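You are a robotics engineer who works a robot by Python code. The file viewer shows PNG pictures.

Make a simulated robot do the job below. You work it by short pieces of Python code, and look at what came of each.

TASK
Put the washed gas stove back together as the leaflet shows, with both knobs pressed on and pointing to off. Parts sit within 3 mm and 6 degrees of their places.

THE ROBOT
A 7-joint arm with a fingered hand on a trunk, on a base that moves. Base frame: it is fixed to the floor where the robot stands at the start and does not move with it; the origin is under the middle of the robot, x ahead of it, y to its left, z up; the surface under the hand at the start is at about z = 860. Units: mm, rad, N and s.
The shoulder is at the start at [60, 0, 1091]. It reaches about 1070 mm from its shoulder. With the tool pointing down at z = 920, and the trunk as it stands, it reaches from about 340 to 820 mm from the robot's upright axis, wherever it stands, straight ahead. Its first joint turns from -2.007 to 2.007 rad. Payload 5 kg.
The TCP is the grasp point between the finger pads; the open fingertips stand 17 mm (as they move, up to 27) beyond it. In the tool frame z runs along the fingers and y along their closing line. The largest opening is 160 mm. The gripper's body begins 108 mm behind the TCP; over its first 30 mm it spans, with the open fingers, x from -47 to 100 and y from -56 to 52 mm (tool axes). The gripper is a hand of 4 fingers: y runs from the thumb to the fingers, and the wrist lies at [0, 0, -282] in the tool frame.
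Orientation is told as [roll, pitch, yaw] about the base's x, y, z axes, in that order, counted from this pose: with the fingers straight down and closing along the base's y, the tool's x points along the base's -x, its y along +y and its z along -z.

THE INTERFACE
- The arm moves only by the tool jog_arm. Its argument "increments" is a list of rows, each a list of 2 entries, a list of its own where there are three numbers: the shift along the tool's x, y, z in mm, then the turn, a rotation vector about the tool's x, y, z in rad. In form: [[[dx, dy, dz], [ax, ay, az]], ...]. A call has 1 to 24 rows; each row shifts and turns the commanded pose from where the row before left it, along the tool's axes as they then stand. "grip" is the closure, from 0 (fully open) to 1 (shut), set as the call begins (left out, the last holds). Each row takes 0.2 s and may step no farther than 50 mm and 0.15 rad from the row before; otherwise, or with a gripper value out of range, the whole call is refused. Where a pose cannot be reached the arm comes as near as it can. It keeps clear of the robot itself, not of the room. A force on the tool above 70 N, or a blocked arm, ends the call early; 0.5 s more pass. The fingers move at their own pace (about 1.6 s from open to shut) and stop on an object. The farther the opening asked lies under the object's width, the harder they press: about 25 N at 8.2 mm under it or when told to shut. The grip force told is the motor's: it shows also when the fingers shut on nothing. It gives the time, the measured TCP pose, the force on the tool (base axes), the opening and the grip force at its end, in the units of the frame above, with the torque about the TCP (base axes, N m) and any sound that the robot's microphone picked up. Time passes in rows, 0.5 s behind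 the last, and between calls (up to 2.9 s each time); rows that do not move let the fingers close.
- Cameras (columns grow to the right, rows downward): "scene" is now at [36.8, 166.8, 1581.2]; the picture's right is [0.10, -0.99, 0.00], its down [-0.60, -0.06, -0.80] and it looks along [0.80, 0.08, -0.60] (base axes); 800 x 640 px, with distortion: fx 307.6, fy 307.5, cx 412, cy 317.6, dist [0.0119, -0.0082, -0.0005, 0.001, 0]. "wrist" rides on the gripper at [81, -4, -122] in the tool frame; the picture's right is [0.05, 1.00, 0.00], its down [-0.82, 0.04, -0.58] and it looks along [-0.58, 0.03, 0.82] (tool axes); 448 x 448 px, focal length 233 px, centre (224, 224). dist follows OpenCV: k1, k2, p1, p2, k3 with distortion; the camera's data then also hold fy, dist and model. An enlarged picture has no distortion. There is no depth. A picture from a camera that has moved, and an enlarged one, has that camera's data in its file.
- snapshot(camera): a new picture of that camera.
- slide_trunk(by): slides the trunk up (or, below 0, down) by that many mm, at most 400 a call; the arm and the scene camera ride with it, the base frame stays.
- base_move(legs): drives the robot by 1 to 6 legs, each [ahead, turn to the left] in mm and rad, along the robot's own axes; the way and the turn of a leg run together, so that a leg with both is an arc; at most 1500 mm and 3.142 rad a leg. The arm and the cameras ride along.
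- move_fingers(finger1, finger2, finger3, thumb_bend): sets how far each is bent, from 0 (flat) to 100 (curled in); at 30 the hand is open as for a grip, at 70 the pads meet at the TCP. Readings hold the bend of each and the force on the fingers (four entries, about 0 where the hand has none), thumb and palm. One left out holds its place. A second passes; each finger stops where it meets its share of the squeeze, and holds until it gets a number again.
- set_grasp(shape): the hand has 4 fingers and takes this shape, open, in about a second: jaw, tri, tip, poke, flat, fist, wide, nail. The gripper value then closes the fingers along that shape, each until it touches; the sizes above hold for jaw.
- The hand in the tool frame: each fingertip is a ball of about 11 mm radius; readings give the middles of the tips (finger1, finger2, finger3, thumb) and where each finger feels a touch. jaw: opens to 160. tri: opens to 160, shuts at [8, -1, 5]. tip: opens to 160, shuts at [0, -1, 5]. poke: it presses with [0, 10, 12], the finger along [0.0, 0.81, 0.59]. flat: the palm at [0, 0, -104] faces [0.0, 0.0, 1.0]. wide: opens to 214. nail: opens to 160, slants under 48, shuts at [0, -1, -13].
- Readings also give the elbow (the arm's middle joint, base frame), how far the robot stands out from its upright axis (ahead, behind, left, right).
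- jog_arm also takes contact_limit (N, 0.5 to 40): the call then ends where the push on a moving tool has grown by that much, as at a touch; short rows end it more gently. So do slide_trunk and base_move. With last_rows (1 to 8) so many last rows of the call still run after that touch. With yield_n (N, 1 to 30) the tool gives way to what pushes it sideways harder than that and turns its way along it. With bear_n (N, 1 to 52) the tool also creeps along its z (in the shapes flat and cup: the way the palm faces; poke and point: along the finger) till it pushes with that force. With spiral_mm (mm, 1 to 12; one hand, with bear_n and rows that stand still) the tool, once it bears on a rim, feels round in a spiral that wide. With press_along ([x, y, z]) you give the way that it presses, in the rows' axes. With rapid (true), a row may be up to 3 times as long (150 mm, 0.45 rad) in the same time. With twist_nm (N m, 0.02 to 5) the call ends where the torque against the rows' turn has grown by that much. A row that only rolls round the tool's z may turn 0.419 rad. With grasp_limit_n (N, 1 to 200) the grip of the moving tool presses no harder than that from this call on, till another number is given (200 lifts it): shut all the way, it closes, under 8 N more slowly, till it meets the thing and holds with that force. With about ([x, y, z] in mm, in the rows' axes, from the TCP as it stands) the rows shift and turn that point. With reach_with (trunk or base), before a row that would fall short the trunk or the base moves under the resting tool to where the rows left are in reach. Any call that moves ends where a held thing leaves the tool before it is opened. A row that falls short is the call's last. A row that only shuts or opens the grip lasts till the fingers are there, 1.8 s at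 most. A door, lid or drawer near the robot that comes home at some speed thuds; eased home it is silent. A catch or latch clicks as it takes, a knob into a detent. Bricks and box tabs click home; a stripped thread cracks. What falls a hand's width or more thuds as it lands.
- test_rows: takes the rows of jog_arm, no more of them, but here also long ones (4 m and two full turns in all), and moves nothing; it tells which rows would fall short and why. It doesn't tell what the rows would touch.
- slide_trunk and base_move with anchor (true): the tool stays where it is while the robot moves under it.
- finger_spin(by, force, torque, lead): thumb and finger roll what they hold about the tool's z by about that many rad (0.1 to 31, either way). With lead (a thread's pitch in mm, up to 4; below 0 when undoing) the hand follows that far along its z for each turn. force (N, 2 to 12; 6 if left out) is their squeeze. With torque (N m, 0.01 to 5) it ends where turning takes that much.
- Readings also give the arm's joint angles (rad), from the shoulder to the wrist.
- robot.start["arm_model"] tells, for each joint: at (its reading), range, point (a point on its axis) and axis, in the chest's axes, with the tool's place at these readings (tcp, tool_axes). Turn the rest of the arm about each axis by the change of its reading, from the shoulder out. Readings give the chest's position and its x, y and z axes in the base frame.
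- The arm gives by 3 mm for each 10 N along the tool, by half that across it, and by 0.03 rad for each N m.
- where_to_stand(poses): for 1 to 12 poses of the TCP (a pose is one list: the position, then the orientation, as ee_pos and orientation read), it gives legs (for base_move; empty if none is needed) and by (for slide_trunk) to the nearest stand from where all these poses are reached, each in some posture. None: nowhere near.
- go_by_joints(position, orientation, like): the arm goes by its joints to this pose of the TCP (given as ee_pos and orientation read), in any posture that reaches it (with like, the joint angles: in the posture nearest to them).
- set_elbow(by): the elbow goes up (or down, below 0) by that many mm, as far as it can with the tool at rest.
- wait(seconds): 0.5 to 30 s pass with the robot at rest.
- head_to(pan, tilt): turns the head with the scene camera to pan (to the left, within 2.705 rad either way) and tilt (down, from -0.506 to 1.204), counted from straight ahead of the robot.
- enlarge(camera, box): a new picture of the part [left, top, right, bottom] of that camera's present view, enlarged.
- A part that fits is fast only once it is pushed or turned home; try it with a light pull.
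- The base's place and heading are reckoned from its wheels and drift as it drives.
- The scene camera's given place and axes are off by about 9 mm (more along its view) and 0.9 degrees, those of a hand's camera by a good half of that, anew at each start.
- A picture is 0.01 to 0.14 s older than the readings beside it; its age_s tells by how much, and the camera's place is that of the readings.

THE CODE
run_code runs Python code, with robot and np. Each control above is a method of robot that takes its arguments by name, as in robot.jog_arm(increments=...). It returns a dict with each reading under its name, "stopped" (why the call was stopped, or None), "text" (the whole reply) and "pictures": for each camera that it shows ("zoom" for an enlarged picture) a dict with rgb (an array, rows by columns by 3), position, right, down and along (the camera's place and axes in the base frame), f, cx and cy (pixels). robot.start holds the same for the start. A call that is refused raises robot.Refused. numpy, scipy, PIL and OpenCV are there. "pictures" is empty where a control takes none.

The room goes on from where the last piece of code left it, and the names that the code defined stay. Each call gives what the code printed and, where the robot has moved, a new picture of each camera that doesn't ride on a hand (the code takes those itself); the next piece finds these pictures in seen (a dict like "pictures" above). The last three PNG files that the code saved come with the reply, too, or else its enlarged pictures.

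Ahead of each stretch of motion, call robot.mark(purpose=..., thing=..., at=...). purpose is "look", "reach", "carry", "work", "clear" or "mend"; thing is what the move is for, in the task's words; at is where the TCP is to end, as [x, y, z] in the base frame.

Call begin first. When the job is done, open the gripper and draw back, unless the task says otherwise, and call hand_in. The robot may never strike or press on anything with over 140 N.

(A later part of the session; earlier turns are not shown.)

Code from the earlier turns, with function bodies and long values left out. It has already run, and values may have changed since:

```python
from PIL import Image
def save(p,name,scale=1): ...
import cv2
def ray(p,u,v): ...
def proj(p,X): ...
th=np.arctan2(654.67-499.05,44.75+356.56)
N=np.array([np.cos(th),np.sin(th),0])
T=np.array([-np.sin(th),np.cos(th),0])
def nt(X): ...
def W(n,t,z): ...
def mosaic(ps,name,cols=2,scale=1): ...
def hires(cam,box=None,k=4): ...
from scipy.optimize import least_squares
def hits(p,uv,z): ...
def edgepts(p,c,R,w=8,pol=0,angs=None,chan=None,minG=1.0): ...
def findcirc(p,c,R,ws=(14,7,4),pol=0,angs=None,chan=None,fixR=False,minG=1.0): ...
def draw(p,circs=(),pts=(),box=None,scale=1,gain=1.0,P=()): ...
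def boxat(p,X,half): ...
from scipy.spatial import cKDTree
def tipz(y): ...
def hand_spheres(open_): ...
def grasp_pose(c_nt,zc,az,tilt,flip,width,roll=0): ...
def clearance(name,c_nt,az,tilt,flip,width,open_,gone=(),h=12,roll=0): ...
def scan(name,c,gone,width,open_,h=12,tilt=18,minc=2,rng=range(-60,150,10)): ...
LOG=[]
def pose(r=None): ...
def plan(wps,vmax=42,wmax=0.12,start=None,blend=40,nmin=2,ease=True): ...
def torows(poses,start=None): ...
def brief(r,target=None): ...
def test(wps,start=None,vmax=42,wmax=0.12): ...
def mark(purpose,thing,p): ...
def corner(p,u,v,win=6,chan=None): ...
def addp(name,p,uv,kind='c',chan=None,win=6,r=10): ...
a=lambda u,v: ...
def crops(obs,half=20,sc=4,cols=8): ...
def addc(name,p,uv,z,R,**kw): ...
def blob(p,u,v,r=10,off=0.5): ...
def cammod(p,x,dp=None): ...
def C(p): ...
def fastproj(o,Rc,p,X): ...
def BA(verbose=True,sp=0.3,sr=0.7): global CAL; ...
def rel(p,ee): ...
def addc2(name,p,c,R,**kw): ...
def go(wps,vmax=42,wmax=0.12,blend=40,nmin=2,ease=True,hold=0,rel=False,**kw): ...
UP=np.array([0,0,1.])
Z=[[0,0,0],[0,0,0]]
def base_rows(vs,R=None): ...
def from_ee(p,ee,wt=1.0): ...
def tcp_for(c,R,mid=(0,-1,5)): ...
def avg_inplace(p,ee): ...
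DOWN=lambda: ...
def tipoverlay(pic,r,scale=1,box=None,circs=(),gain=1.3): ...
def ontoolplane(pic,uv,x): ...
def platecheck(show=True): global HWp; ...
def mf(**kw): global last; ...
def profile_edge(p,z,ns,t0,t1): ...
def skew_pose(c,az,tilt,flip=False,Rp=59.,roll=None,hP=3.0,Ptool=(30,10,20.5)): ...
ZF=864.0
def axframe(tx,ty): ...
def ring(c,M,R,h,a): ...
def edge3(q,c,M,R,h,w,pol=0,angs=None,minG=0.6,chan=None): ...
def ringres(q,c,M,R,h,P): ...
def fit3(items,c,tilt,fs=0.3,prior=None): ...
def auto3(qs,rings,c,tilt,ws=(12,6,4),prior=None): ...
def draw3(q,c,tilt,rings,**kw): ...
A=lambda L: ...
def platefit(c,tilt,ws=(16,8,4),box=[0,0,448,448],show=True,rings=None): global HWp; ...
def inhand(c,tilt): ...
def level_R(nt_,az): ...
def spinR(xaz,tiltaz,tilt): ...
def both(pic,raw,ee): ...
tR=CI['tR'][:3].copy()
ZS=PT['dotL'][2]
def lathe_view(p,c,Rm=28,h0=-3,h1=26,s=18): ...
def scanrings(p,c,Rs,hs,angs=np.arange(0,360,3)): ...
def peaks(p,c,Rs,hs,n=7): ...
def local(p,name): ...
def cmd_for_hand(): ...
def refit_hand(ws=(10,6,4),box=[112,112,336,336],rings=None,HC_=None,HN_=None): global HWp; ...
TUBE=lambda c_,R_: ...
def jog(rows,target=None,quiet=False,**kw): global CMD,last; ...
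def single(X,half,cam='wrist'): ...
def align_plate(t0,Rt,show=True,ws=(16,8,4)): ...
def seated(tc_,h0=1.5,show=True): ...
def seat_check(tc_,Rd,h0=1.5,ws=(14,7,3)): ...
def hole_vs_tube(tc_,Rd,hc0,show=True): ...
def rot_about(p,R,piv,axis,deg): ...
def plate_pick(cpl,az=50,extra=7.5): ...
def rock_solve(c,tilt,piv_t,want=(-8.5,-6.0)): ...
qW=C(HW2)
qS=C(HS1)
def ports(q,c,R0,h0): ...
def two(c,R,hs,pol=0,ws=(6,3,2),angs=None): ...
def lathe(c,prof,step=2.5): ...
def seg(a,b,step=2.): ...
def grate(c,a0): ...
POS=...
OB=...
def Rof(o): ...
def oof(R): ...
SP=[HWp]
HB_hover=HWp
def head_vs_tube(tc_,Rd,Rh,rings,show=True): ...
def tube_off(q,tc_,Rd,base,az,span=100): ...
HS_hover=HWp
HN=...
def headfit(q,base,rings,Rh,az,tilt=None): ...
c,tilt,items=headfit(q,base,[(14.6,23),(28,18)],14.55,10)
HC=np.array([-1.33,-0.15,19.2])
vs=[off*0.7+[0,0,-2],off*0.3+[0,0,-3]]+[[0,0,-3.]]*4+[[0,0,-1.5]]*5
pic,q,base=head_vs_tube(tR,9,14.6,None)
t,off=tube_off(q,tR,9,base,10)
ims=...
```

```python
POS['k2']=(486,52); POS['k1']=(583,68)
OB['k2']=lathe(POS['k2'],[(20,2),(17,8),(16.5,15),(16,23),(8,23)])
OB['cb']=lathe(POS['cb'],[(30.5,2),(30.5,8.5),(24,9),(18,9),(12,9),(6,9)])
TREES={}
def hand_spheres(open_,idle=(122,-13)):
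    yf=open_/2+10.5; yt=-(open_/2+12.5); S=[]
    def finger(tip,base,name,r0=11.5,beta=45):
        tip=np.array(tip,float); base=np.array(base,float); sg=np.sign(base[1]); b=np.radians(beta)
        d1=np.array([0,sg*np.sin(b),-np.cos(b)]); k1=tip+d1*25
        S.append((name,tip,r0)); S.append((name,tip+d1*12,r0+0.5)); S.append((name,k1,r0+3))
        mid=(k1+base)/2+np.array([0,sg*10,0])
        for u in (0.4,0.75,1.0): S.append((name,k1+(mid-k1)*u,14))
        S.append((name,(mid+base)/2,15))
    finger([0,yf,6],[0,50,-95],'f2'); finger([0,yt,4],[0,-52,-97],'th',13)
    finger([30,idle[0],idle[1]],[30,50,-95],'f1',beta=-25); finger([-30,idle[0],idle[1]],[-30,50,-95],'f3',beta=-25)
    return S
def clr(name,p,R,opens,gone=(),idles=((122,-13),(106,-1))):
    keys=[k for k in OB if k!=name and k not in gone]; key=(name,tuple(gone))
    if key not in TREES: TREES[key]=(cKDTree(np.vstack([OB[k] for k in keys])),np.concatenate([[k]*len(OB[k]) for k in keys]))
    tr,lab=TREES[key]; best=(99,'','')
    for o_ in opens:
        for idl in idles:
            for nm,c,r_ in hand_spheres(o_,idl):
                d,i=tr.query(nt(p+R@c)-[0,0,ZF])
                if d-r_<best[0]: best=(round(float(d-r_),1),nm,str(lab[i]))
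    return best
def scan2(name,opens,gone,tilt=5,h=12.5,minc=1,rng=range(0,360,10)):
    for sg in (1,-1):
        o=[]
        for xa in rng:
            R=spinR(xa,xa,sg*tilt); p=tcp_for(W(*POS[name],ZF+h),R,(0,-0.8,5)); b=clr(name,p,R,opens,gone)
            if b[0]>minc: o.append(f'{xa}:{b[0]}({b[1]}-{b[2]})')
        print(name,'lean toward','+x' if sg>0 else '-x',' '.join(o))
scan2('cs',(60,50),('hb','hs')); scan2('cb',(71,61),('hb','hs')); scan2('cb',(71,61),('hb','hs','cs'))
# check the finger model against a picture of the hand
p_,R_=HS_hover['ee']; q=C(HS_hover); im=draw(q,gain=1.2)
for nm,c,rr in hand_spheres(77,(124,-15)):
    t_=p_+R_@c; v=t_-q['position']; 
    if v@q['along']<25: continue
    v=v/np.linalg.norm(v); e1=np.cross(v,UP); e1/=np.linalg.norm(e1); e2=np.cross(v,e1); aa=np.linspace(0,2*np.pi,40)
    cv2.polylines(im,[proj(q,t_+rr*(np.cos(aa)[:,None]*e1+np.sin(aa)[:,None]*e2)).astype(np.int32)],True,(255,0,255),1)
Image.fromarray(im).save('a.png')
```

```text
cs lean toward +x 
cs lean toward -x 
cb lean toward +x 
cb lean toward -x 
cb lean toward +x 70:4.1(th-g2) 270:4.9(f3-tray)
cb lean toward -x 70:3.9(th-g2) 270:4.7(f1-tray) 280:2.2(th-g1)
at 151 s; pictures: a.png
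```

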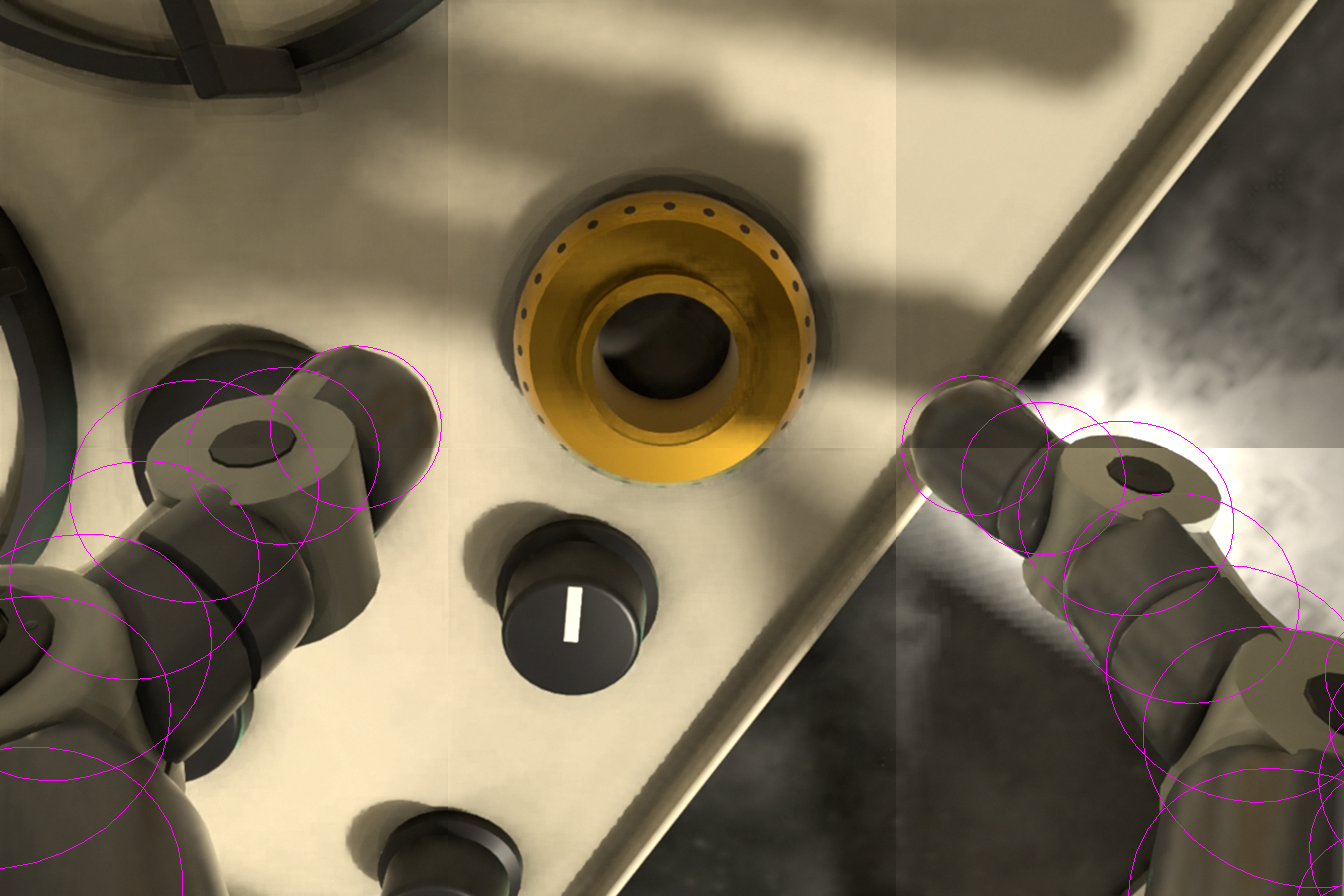

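```python
def toolpt(pic,u,v,x):
    q=C(pic); p_,R_=pic['ee']; o=R_.T@(q['position']-p_); d=R_.T@ray(q,u,v); return o+d*(x-o[0])/d[0]
for nm,u,v,x in (('th DIP',252,443,14),('th PIP',3,622,15),('f2 DIP',1140,474,12),('f2 PIP',1345,705,13),('th DIP rim',147,465,14),('th DIP rim',356,440,14),('f2 DIP rim',1062,458,12),('f2 DIP rim',1220,498,12)):
    print('w77',nm,toolpt(HS_hover,u,v,x).round(1))
for nm,u,v,x in (('th DIP',186,441,14),('f2 DIP',1197,482,12)):
    print('w99',nm,toolpt(HB_hover,u,v,x).round(1))
now=from_ee(hires('wrist',[0,112,448,448]),pose()); save(now,'a.png',0.9)
```

```text
w77 th DIP [ 14.  -55.8 -21. ]
w77 th PIP [ 15.  -67.7 -54.4]
w77 f2 DIP [ 12.   63.2 -17.1]
w77 f2 PIP [ 13.   67.1 -57.4]
w77 th DIP rim [ 14.  -66.6 -26.5]
w77 th DIP rim [ 14.  -42.9 -19.3]
w77 f2 DIP rim [ 12.   53.4 -14. ]
w77 f2 DIP rim [ 12.   72.  -21.9]
w99 th DIP [ 14.  -64.2 -21.1]
w99 f2 DIP [ 12.   70.5 -18.4]
at 151 s; pictures: a.png
```

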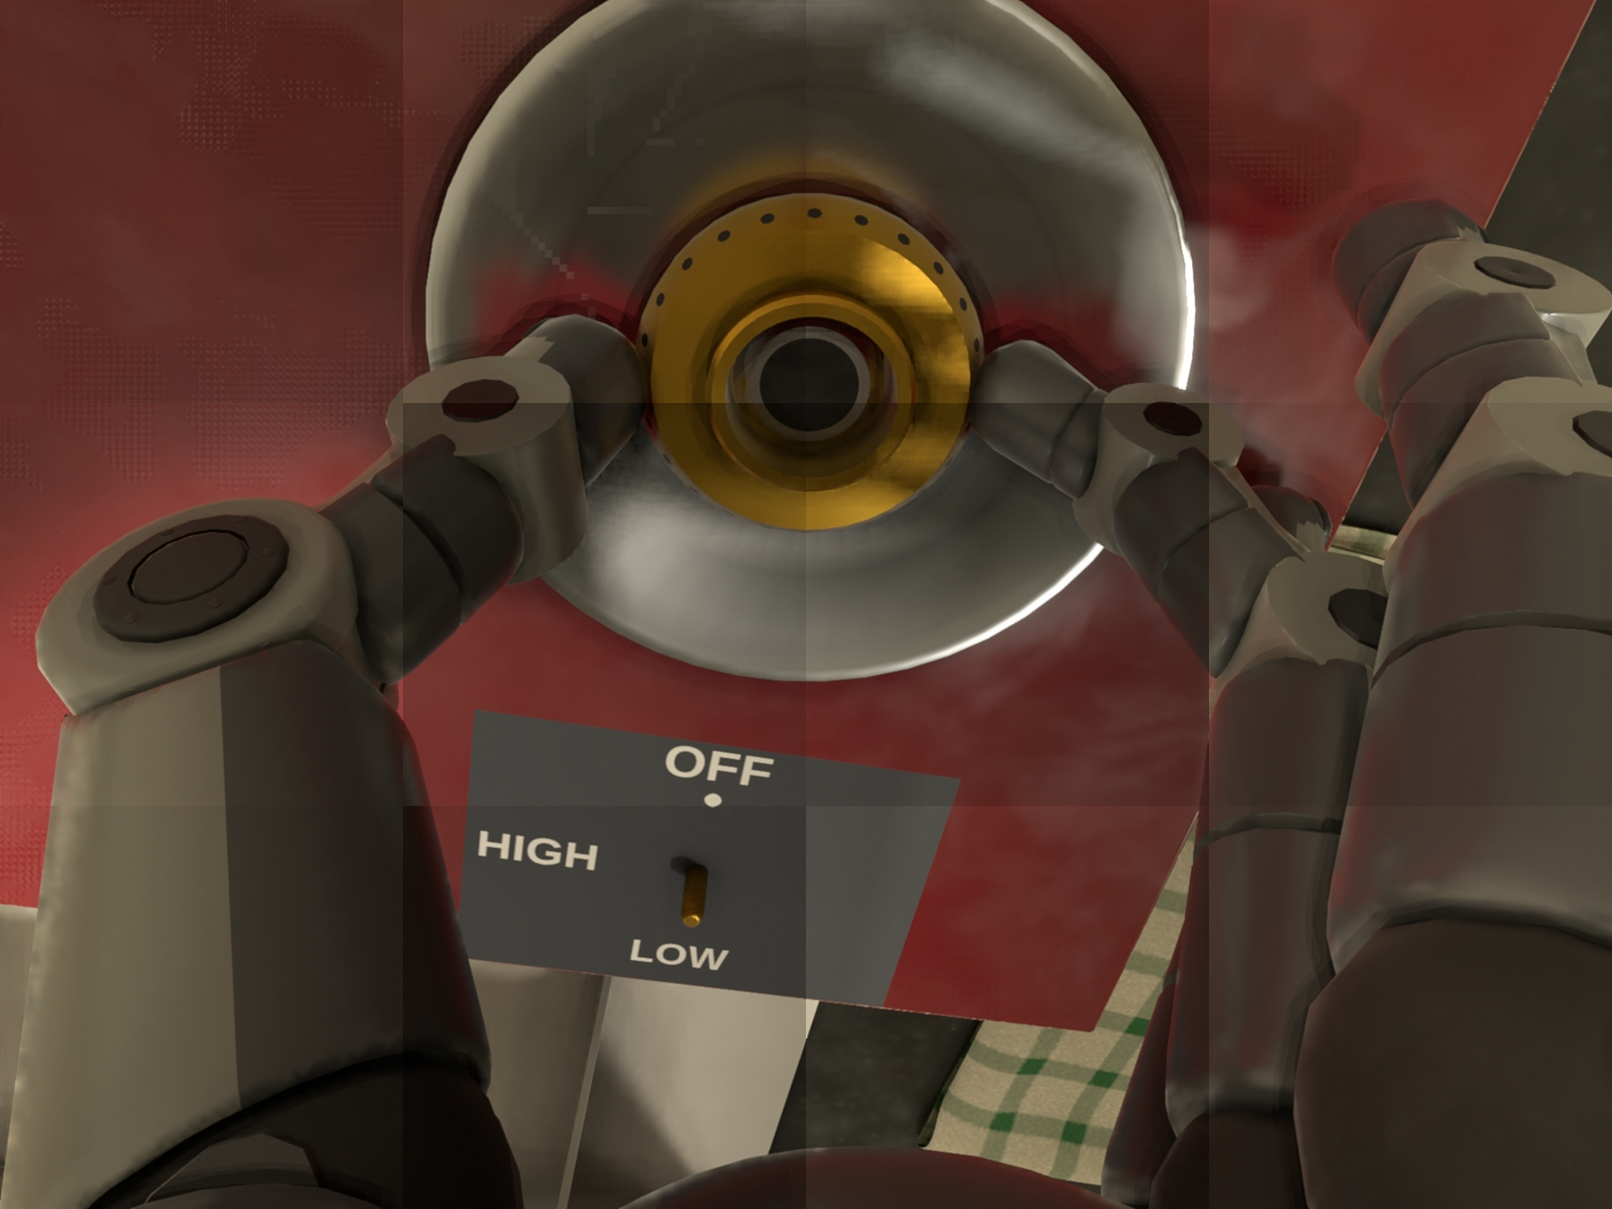

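```python
SP.append(now)
def hand_spheres(open_,idle=(122,-13)):
    yf=open_/2+10.5; yt=-(open_/2+13.5); S=[]; d=77-open_
    def finger(pts,rs,name,x=0):
        pts=[np.array([x,a,b],float) for a,b in pts]
        for i in range(len(pts)-1):
            for u in (0,0.33,0.67): S.append((name,pts[i]+(pts[i+1]-pts[i])*u,rs[i]+(rs[i+1]-rs[i])*u))
    finger([(yf,6),(yf+14+0.12*d,-17),(67-0.25*d,-57),(50,-100)],[11.5,12,14,14],'f2')
    finger([(yt,4),(yt-3.5-0.1*d,-21),(-68+0.25*d,-54),(-52,-100)],[13,13.5,16,16],'th')
    u=np.clip((122-idle[0])/27,0,1)
    for x,nm in ((30,'f1'),(-30,'f3')): finger([idle,(107-9*u,-34+12*u),(85-3*u,-66+5*u),(50,-100)],[11.5,12,14,14],nm,x)
    return S
scan2('cs',(60,50),('hb','hs'),minc=0,rng=range(0,360,5)); scan2('cb',(71,61),('hb','hs'),minc=0,rng=range(0,360,5)); scan2('cb',(71,61),('hb','hs','cs'),minc=2)
```

```text
cs lean toward +x 235:3.4(f2-tray) 240:1.4(f2-tray) 300:0.2(th-cb)
cs lean toward -x 230:0.3(f3-tray) 235:2.8(f2-tray) 240:0.9(f2-tray) 300:0.1(th-cb)
cb lean toward +x 65:0.1(th-g2) 125:0.9(f3-g1) 145:0.1(f1-g2) 315:1.5(f1-k2)
cb lean toward -x 120:2.9(th-cs) 315:0.7(f1-k2) 320:0.6(f3-k2)
cb lean toward +x 70:3.7(th-g2) 90:4.0(f1-g1) 270:4.9(f3-tray) 280:3.9(f3-tray) 290:3.2(f1-k2)
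cb lean toward -x 70:3.6(th-g2) 120:3.3(f3-g1) 270:4.7(f1-tray) 280:6.2(f3-tray)
at 151 s; pictures: none, as the robot has not moved
```

```python
def clr_all(name,p,R,opens,gone=(),idles=((123,-14),(117,-9))):
    keys=[k for k in OB if k!=name and k not in gone]; key=(name,tuple(gone))
    if key not in TREES: TREES[key]=(cKDTree(np.vstack([OB[k] for k in keys])),np.concatenate([[k]*len(OB[k]) for k in keys]))
    tr,lab=TREES[key]; best={}
    for o_ in opens:
        for idl in idles:
            S=hand_spheres(o_,idl); d,i=tr.query(np.array([nt(p+R@c)-[0,0,ZF] for _,c,_ in S]))
            for (nm,c,r_),dd,ii in zip(S,d,i):
                if nm not in best or dd-r_<best[nm][0]: best[nm]=(round(float(dd-r_),1),str(lab[ii]))
    return best
def scan3(name,opens,gone,tilt=5,h=12.5,minc=-1,rng=range(0,360,5)):
    print(name,gone)
    for xa in rng:
        R=spinR(xa,xa,tilt); p=tcp_for(W(*POS[name],ZF+h),R,(0,-0.8,5)); b=clr_all(name,p,R,opens,gone)
        if min(v[0] for v in b.values())>minc: print('  ',xa,b)
scan3('cs',(59,50),('hb','hs')); scan3('cb',(70,61),('hb','hs')); scan3('cb',(70,61),('hb','hs','cs'),minc=4)
```

```text
cs ('hb', 'hs')
   50 {'f2': (9.7, 'cb'), 'th': (4.3, 'tray'), 'f1': (7.3, 'k1'), 'f3': (-0.8, 'k1')}
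   225 {'f2': (2.5, 'g2'), 'th': (11.7, 'cb'), 'f1': (39.9, 'tray'), 'f3': (1.7, 'tray')}
   230 {'f2': (5.7, 'tray'), 'th': (8.2, 'cb'), 'f1': (44.5, 'tray'), 'f3': (7.2, 'tray')}
   235 {'f2': (3.7, 'tray'), 'th': (4.8, 'cb'), 'f1': (48.4, 'tray'), 'f3': (14.4, 'tray')}
   240 {'f2': (1.8, 'tray'), 'th': (1.7, 'cb'), 'f1': (51.5, 'tray'), 'f3': (21.6, 'tray')}
   300 {'f2': (0.5, 'tray'), 'th': (0.5, 'cb'), 'f1': (28.1, 'tray'), 'f3': (52.4, 'tray')}
cb ('hb', 'hs')
   65 {'f2': (36.7, 'k1'), 'th': (0.3, 'g2'), 'f1': (24.6, 'g1'), 'f3': (36.6, 'tray')}
   115 {'f2': (2.8, 'g1'), 'th': (-0.1, 'cs'), 'f1': (4.9, 'g1'), 'f3': (4.8, 'g1')}
   120 {'f2': (4.7, 'g1'), 'th': (3.2, 'cs'), 'f1': (15.9, 'g1'), 'f3': (10.4, 'g1')}
   125 {'f2': (8.1, 'g1'), 'th': (6.9, 'cs'), 'f1': (15.7, 'g1'), 'f3': (2.7, 'g1')}
   145 {'f2': (4.6, 'g2'), 'th': (22.8, 'k1'), 'f1': (9.4, 'g2'), 'f3': (6.2, 'g1')}
   150 {'f2': (-0.3, 'g2'), 'th': (19.0, 'k1'), 'f1': (7.6, 'g2'), 'f3': (15.7, 'g1')}
   315 {'f2': (16.1, 'cs'), 'th': (8.4, 'g2'), 'f1': (0.3, 'k2'), 'f3': (10.1, 'k2')}
   320 {'f2': (20.1, 'cs'), 'th': (4.0, 'g2'), 'f1': (10.0, 'k2'), 'f3': (-0.4, 'k2')}
cb ('hb', 'hs', 'cs')
   75 {'f2': (32.8, 'g1'), 'th': (7.8, 'g2'), 'f1': (10.5, 'g1'), 'f3': (52.3, 'tray')}
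   80 {'f2': (27.5, 'g1'), 'th': (11.8, 'g2'), 'f1': (7.8, 'g1'), 'f3': (48.7, 'g1')}
   85 {'f2': (22.4, 'g1'), 'th': (15.9, 'g2'), 'f1': (8.9, 'g1'), 'f3': (38.7, 'g1')}
   90 {'f2': (17.5, 'g1'), 'th': (19.9, 'g2'), 'f1': (9.7, 'g1'), 'f3': (28.8, 'g1')}
   120 {'f2': (4.7, 'g1'), 'th': (41.5, 'g2'), 'f1': (15.9, 'g1'), 'f3': (10.4, 'g1')}
   145 {'f2': (4.6, 'g2'), 'th': (22.8, 'k1'), 'f1': (9.4, 'g2'), 'f3': (6.2, 'g1')}
at 151 s; pictures: none, as the robot has not moved
```

```python
scan3('cb',(70,61),('hb','hs'),tilt=0,minc=2,rng=range(116,130,2)); scan3('cs',(59,50),('hb','hs','cb'),tilt=4,minc=1)
RcB=spinR(122,122,0); gC=tcp_for(W(*POS['cb'],ZF+12.6),RcB,(0,-0.8,5))
pA,RA=pose()
test([(pA+[0,0,50],RA),(W(875,-140,1025),spinR(50,10,8)),(W(700,90,1000),spinR(100,30,2)),(gC+[0,0,50],RcB),(gC,RcB),(gC+[0,0,100],RcB),(W(923,-201,975),spinR(135,0,0))])
```

```text
cb ('hb', 'hs')
   120 {'f2': (6.5, 'g1'), 'th': (3.2, 'cs'), 'f1': (16.4, 'g1'), 'f3': (8.8, 'g1')}
   122 {'f2': (8.1, 'g1'), 'th': (4.6, 'cs'), 'f1': (16.1, 'g1'), 'f3': (5.4, 'g1')}
cs ('hb', 'hs', 'cb')
   225 {'f2': (3.1, 'g2'), 'th': (38.3, 'k1'), 'f1': (39.9, 'tray'), 'f3': (2.3, 'tray')}
   230 {'f2': (5.7, 'tray'), 'th': (38.6, 'k1'), 'f1': (44.5, 'tray'), 'f3': (7.7, 'tray')}
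   235 {'f2': (3.6, 'tray'), 'th': (39.6, 'k1'), 'f1': (48.4, 'tray'), 'f3': (14.7, 'tray')}
   240 {'f2': (1.7, 'tray'), 'th': (40.0, 'g2'), 'f1': (51.5, 'tray'), 'f3': (21.9, 'tray')}
every row is in reach
fingertips at the last pose, as now bent (base frame): [[944.0, 245.0, 972.0], [949.0, 182.0, 969.0], [998.0, 220.0, 970.0], [916.0, 108.0, 972.0]]
at 151 s; pictures: scene
```

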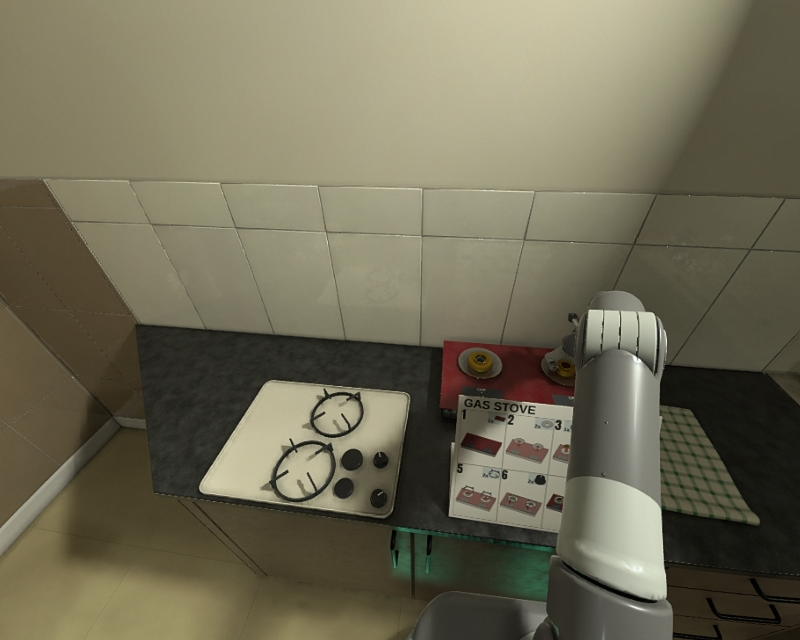

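```python
pA,RA=pose()
mark('clear','small burner head',pA+[0,0,45])
r=jog([Z],grip=1-78/160)
if max(r['finger forces'])<2.0:
    r=jog(base_rows([[0,0,d] for d in (2,6,12,14,10)]))
    pic=single(np.array([tR[0],tR[1],ZS+20]),80); q=C(pic)
    f=findcirc(q,[tR[0],tR[1],ZS+28],14.6,ws=(6,4,3),pol=1); f3=findcirc(q,[tR[0],tR[1],ZS+23],28,ws=(5,4,3)); t=findcirc(q,tR,9,ws=(6,4,3),pol=1,minG=0.2)
    print('head top',nt(f['c']),f['R'],f['rms'],'shoulder',nt(f3['c']),f3['R'],f3['rms'],'tube',nt(t['c']),t['R'])
    save(pic,'b.png',2)
    SP.append(single(W(783,-474.6,ZS+8),45))
```

```text
t=152.9 stop=None nt=[ 923.64 -473.36  953.  ] F=[ 1.1 -1.2  0.5] T=[-0.01 -0.01 -0.02] w=77.3 gf=0.0 ff=[0.1, 0.0, 0.0, 0.0, 0.9, 0.1]
   q [0.208, 0.988, -0.305, 1.121, 0.197, 1.03, 0.536] elbow [ 527.18 -326.59 1384.8 ] chest z 1199.1 tips [[29.1, 124.2, -13.7], [0.6, 48.7, 5.4], [-30.3, 123.7, -14.3], [-0.4, -50.3, 4.0]]
   >> mean force: [0.4, -0.17, 0.66]
   >> touch: [-, -, -, [-7.7, -58.0, 18.1]]
   >> joints allow a turn about the tool's z of: [2.967, -4.014]
t=154.3 stop=None nt=[ 925.03 -473.36  998.5 ] F=[ 0.5 -0.2  0.9] T=[-0.01 -0.01  0.03] w=77.9 gf=0.0 ff=[0.0, 0.1, 0.0, 0.1, 0.0, 0.0]
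   q [0.199, 0.937, -0.325, 1.1, 0.155, 1.117, 0.531] elbow [ 517.9  -318.17 1397.1 ] chest z 1199.1 tips [[29.7, 124.2, -15.6], [0.6, 48.7, 5.4], [-29.7, 124.2, -14.9], [0.3, -51.9, 4.3]]
   >> joints allow a turn about the tool's z of: [2.967, -4.014]
head top [ 926.92 -472.75  956.72] 14.527184310606167 0.026773765097593834 shoulder [ 928.02 -471.12  951.72] 29.877176843416468 0.29191671661046725 tube [ 926.31 -472.67  947.8 ] 8.844637807692003
at 154 s; pictures: scene, b.png
```

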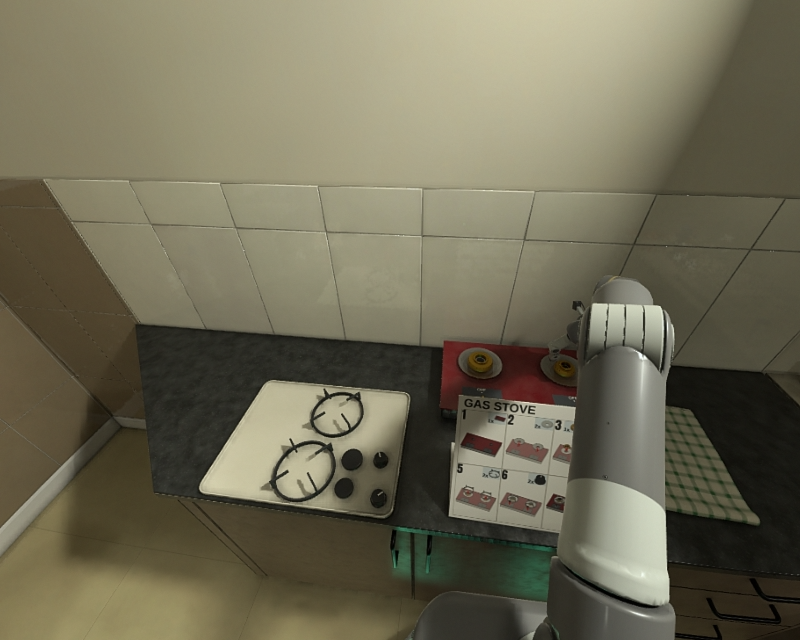

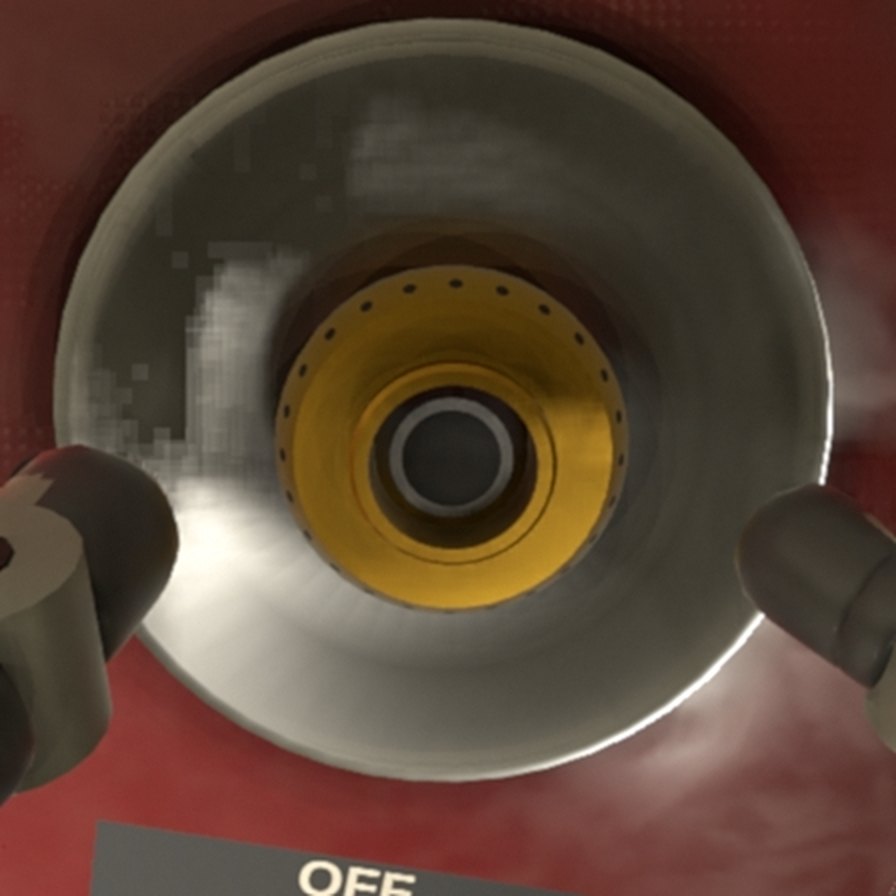

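```python
RcB=spinR(121,121,0); gC=tcp_for(W(*POS['cb'],ZF+12.6),RcB,(0,-0.8,5))
mark('reach','big cap',gC)
r=go([(W(880,-160,1020),spinR(35,10,9)),(W(680,100,1005),spinR(100,30,2)),(gC+[0,0,48],RcB)],vmax=44,wmax=0.135,blend=70,grip=1-71/160,hold=1)
HWp=from_ee(hires('wrist',[0,56,448,392]),pose()); q=C(HWp); CB_hover=HWp
Image.fromarray(tipoverlay(HWp,r,circs=[(W(*POS['cb'],ZF+9),29),(W(*POS['cb'],ZF),30.5)],gain=1.3,scale=0.8)).save('a.png')
```

```text
t=159.0 stop=None nt=[572.48 147.29 931.6 ] F=[ 0.2 -0.1 -0.1] T=[-0.01  0.02 -0.02] w=70.4 gf=0.0 ff=[0.0, 0.1, 0.1, 0.0, 0.0, 0.0] err=[-1.71  0.37  2.  ] rot=[0.01 0.21 0.28]
   q [-0.698, 0.649, 0.094, 1.777, -0.298, 0.836, 0.106] elbow [ 388.29  -71.85 1482.4 ] chest z 1199.1 tips [[30.0, 122.2, -11.2], [0.2, 46.1, 6.0], [-29.4, 125.6, -15.1], [0.4, -48.3, 4.5]]
   >> joints allow a turn about the tool's z of: [4.363, -3.491]
at 159 s; pictures: scene, a.png
```

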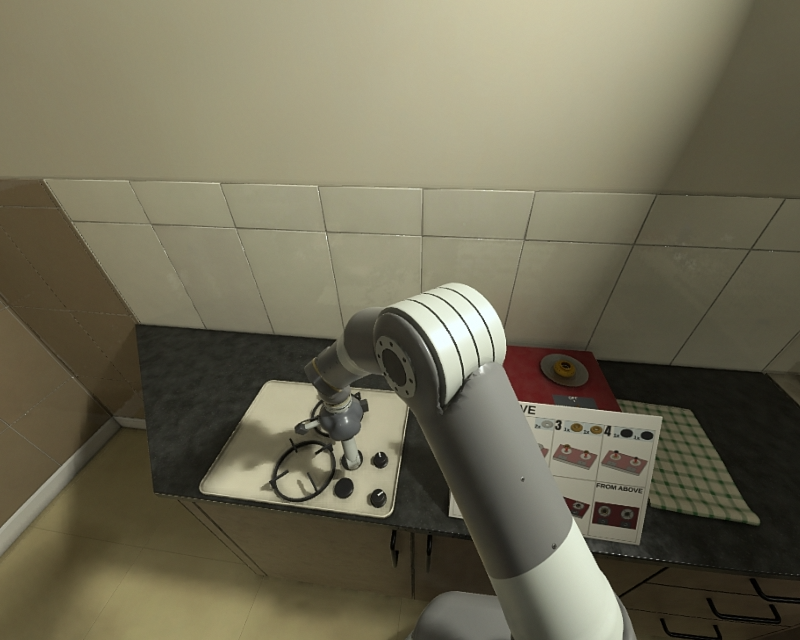

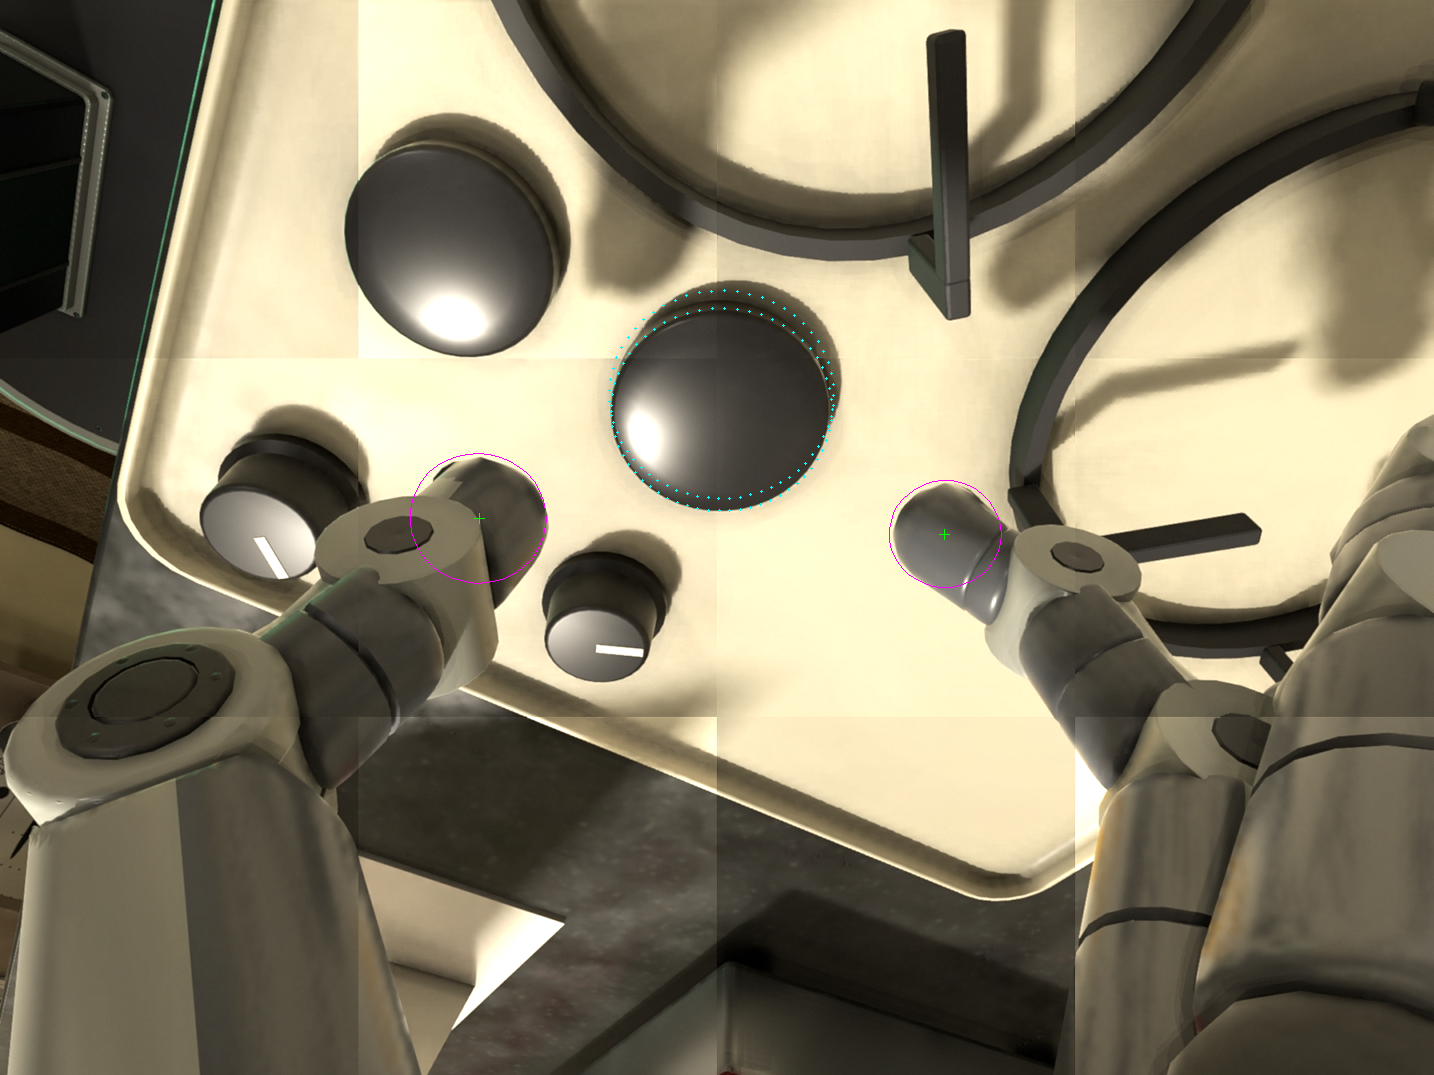

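```python
def capfit(q,c,R_,h_,xaz,ws=(10,5,3),free=True):
    """camera side: foot of the wall; far side: top edge"""
    a0=xaz+np.degrees(th); c=np.array(c,float); v=np.r_[c[:2],R_,h_]
    for w in ws:
        Pn=edgepts(q,[v[0],v[1],c[2]],v[2],w,1,np.arange(a0-65,a0+65,2.)); Pf=edgepts(q,[v[0],v[1],c[2]+v[3]],v[2],w,1,np.arange(a0+105,a0+255,2.))
        def f(x):
            return np.r_[np.linalg.norm(hits(q,Pn,c[2])[:,:2]-x[:2],axis=1)-x[2],np.linalg.norm(hits(q,Pf,c[2]+x[3])[:,:2]-x[:2],axis=1)-x[2],(0 if free else 30)*(x[3]-h_),(0 if free else 30)*(x[2]-R_)]
        s_=least_squares(f,v,loss='cauchy',f_scale=0.15); v=s_.x
    print('cap',nt([v[0],v[1],c[2]]),'R',v[2].round(2),'h',v[3].round(2),'res',np.median(np.abs(s_.fun)).round(3),len(Pn),len(Pf))
    return v,[Pn,Pf]
ims=[]
for k,R_ in (('cb',30),('cs',25)):
    pic=single(W(*POS[k],ZF+5),R_+8); q=C(pic); d=q['position']-W(*POS[k],0); xa=np.degrees(np.arctan2(d@T,d@N))
    v,Ps=capfit(q,W(*POS[k],ZF),R_,7,xa,ws=(18,8,4)); ims.append(draw(q,P=Ps,scale=1.6,gain=1.8))
    print(peaks(pic,[v[0],v[1],ZF],np.arange(R_-8,R_+3,0.2),np.arange(-2,13,0.4),6))
mosaic(ims,'a.png',2)
```

```text
cap [570.33 150.35 864.  ] R 26.64 h 20.56 res 0.063 65 76
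[(31.8, 2.8, 3.7), (32.2, 11.6, 3.7), (27.2, 12.4, 3.2), (31.8, 7.6, 3.1), (29.4, 12.8, 2.9), (30.6, -1.6, 2.8)]
cap [501.2  151.98 864.  ] R 20.96 h 27.97 res 0.063 56 76
[(24.8, 10.4, 3.9), (20.8, -0.0, 3.1), (21.4, 3.2, 3.0), (22.2, 12.8, 2.9), (21.4, 8.8, 2.7), (27.4, 6.0, 2.7)]
at 159 s; pictures: a.png
```

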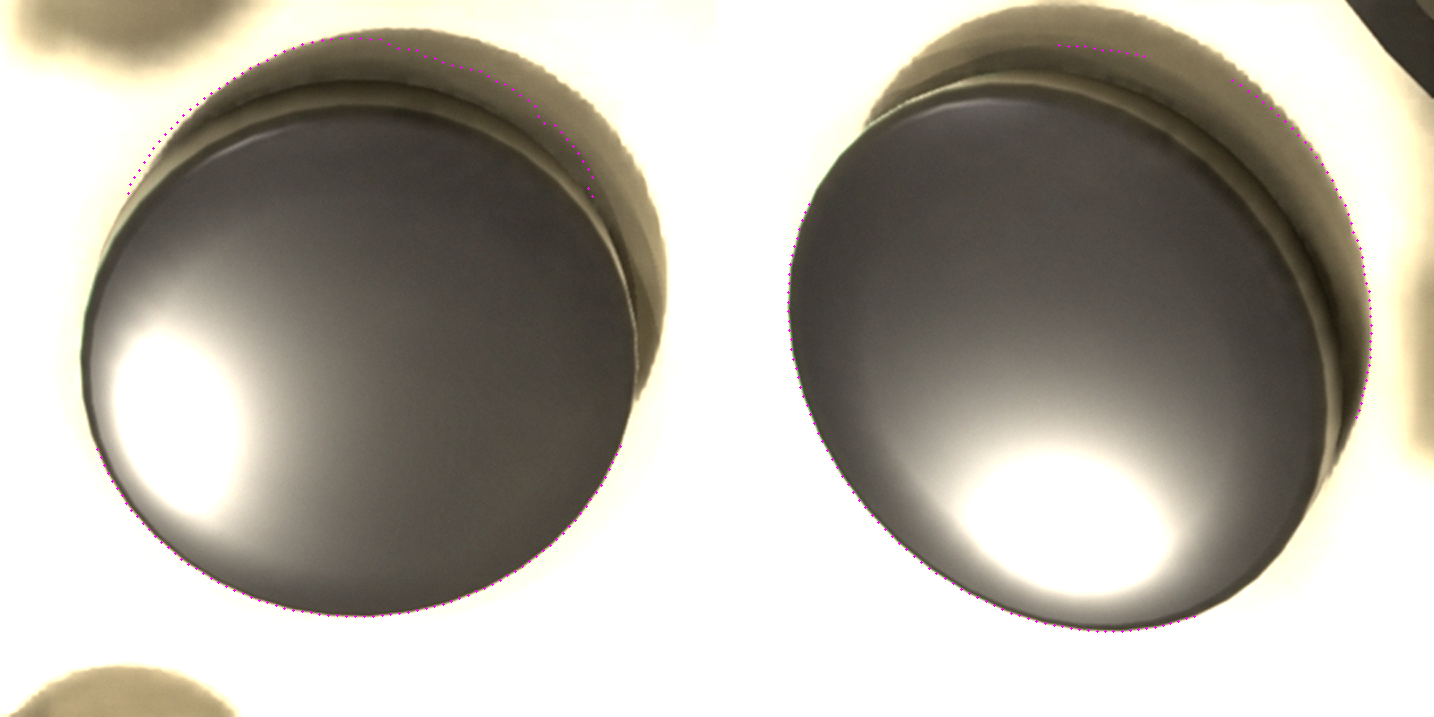

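```python
def capfit(q,c,R_,h_,xaz,ws=(10,5,3),free=True):
    a0=xaz+np.degrees(th); c=np.array(c,float)
    top=findcirc(q,[c[0],c[1],c[2]+h_],R_,ws=ws,pol=1); v=np.r_[top['c'][:2],top['R'],h_]; Pf=top['P']
    for w in (7,4):
        Pn=edgepts(q,[v[0],v[1],c[2]],v[2],w,-1,np.arange(a0-45,a0+45,2.),minG=0.3)
        def f(x):
            return np.r_[np.linalg.norm(hits(q,Pn,c[2])[:,:2]-x[:2],axis=1)-x[2],np.linalg.norm(hits(q,Pf,c[2]+x[3])[:,:2]-x[:2],axis=1)-x[2],(0 if free else 30)*(x[3]-h_)]
        s_=least_squares(f,v,loss='cauchy',f_scale=0.15); v=s_.x
    print('cap',nt([v[0],v[1],c[2]]),'R',v[2].round(2),'h',v[3].round(2),'res',np.median(np.abs(s_.fun)).round(3),len(Pn),len(Pf))
    return v,[Pn,Pf]
ims=[]
for k,R_ in (('cb',29.5),('cs',24.5)):
    pic=single(W(*POS[k],ZF+5),R_+8); q=C(pic); d=q['position']-W(*POS[k],0); xa=np.degrees(np.arctan2(d@T,d@N))
    v,Ps=capfit(q,W(*POS[k],ZF),R_,7,xa,ws=(12,6,3)); ims.append(draw(q,P=Ps,scale=1.6,gain=1.8))
    print(peaks(pic,[v[0],v[1],ZF],np.arange(R_-8,R_+3,0.2),np.arange(-2,13,0.4),6))
mosaic(ims,'a.png',2)
```

```text
cap [574.19 144.66 864.  ] R 29.27 h 5.64 res 0.075 45 90
[(29.3, 5.6, 7.7), (29.5, -2.0, 3.2), (30.3, 12.0, 2.6), (31.1, 11.6, 2.5), (30.9, 7.6, 2.3), (31.9, 6.0, 2.2)]
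cap [498.18 143.39 864.  ] R 24.15 h 6.11 res 0.046 45 90
[(24.1, 6.4, 8.2), (24.5, -1.2, 3.2), (26.9, 12.8, 2.7), (25.3, 10.8, 2.6), (26.5, 5.2, 2.3), (26.9, 7.2, 2.3)]
at 159 s; pictures: a.png
```

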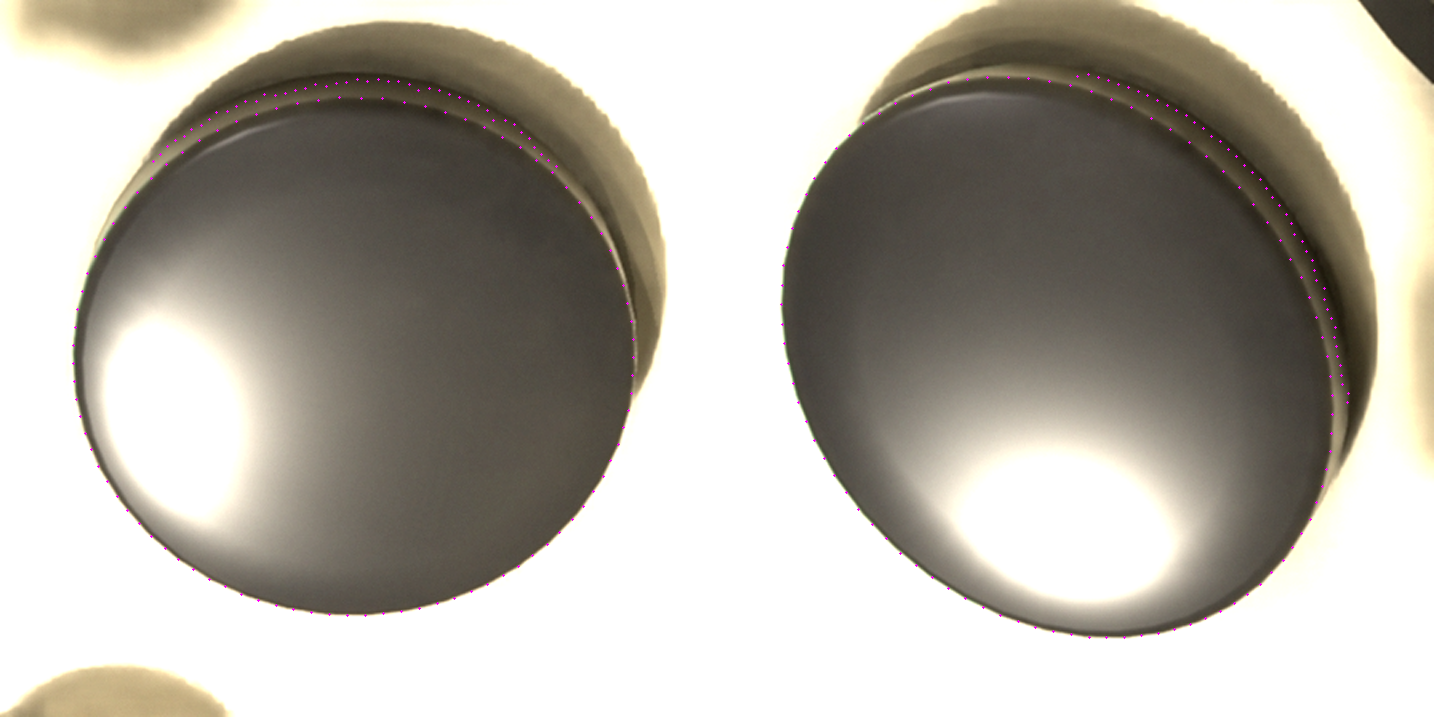

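```python
POS['cb']=(573.7,145.6); POS['cs']=(498.4,144.2)
gC=tcp_for(W(*POS['cb'],ZF+13),RcB,(0.2,-0.3,5))
r=go([(gC+[0,0,3],RcB)],vmax=16,grip=1-68/160)
pA,RA=pose(); d=(gC-pA)*[1,1,0]; print('left to go',nt(gC-pA))
if max(r['finger forces'])<0.5:
    r=jog(base_rows([d*0.5+[0,0,-1],d*0.5+[0,0,-1]]+[[0,0,-0.6]]*7),contact_limit=1.5)
def touches(r):
    p_,R_=pose(r)
    for i,nm in enumerate(('f1','f2','f3','th')):
        tp=p_+R_@np.array(r['fingertips'][i]); s=f'   {nm} ball nt {nt(tp)-[0,0,ZF]}'
        if r.get('touch') and r['touch'][i] is not None: s+=f" touch h {(p_+R_@np.array(r['touch'][i]))[2]-ZF:.1f} d {np.round(np.array(r['touch'][i])-r['fingertips'][i],1)}"
        print(s)
touches(r)
pic=from_ee(hires('wrist',[112,112,336,336]),pose()); Image.fromarray(tipoverlay(pic,r,gain=1.4)).save('a.png')
v,Ps=capfit(C(pic),W(*POS['cb'],ZF),29,7.5,121,ws=(14,6,3),free=False); pA,RA=pose(); print('cap in tool',RA.T@(np.array([v[0],v[1],ZF])-pA))
```

```text
t=160.3 stop=None nt=[576.47 145.41 884.7 ] F=[-0.2 -0.4 -0.2] T=[-0.02  0.   -0.01] w=67.3 gf=0.2 ff=[0.1, 0.1, 0.0, 0.0, 0.0, 0.1] err=[ 2.41 -0.17 -0.3 ] rot=[ 0.02  0.21 -0.12]
   q [-0.696, 0.737, 0.086, 1.773, -0.281, 0.742, 0.141] elbow [ 404.52  -57.65 1458.3 ] chest z 1199.1 tips [[30.4, 119.3, -10.4], [0.5, 43.9, 6.2], [-29.3, 124.1, -15.8], [0.0, -45.6, 4.0]]
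   >> joints allow a turn about the tool's z of: [4.363, -3.665]
left to go [-2.41  0.17 -2.7 ]
t=162.0 stop=stopped in row 6: the force on the tool changed by as much as was asked; the commanded pose now lies on the row's line, as far along as the tool got nt=[572.6  146.49 882.1 ] F=[0.4 0.  1.7] T=[ 0.07 -0.05 -0.03] w=66.5 gf=0.0 ff=[0.0, 1.9, 0.0, 0.1, 0.1, 0.0]
   q [-0.705, 0.737, 0.086, 1.778, -0.279, 0.731, 0.152] elbow [ 402.8   -55.16 1458.2 ] chest z 1199.1 tips [[29.6, 125.2, -14.7], [0.5, 43.9, 6.2], [-29.3, 124.1, -15.8], [0.0, -45.6, 4.0]]
   >> touch: [-, [-3.4, 43.7, 18.9], -, -]
   >> joints allow a turn about the tool's z of: [4.189, -3.665]
   >> stopped in row 6: the force on the tool changed by as much as was asked; the commanded pose now lies on the row's line, as far along as the tool got
   f1 ball nt [664.9  236.08  32.95]
   f2 ball nt [610.   169.47  11.9 ] touch h -0.8 d [-3.9 -0.2 12.7]
   f3 ball nt [694.19 184.96  33.75]
   th ball nt [533.45 123.11  14.1 ]
cap [574.54 145.9  864.  ] R 28.73 h 7.5 res 0.105 45 90
cap in tool [-1.59  1.36 18.09]
at 162 s; pictures: scene, a.png
```

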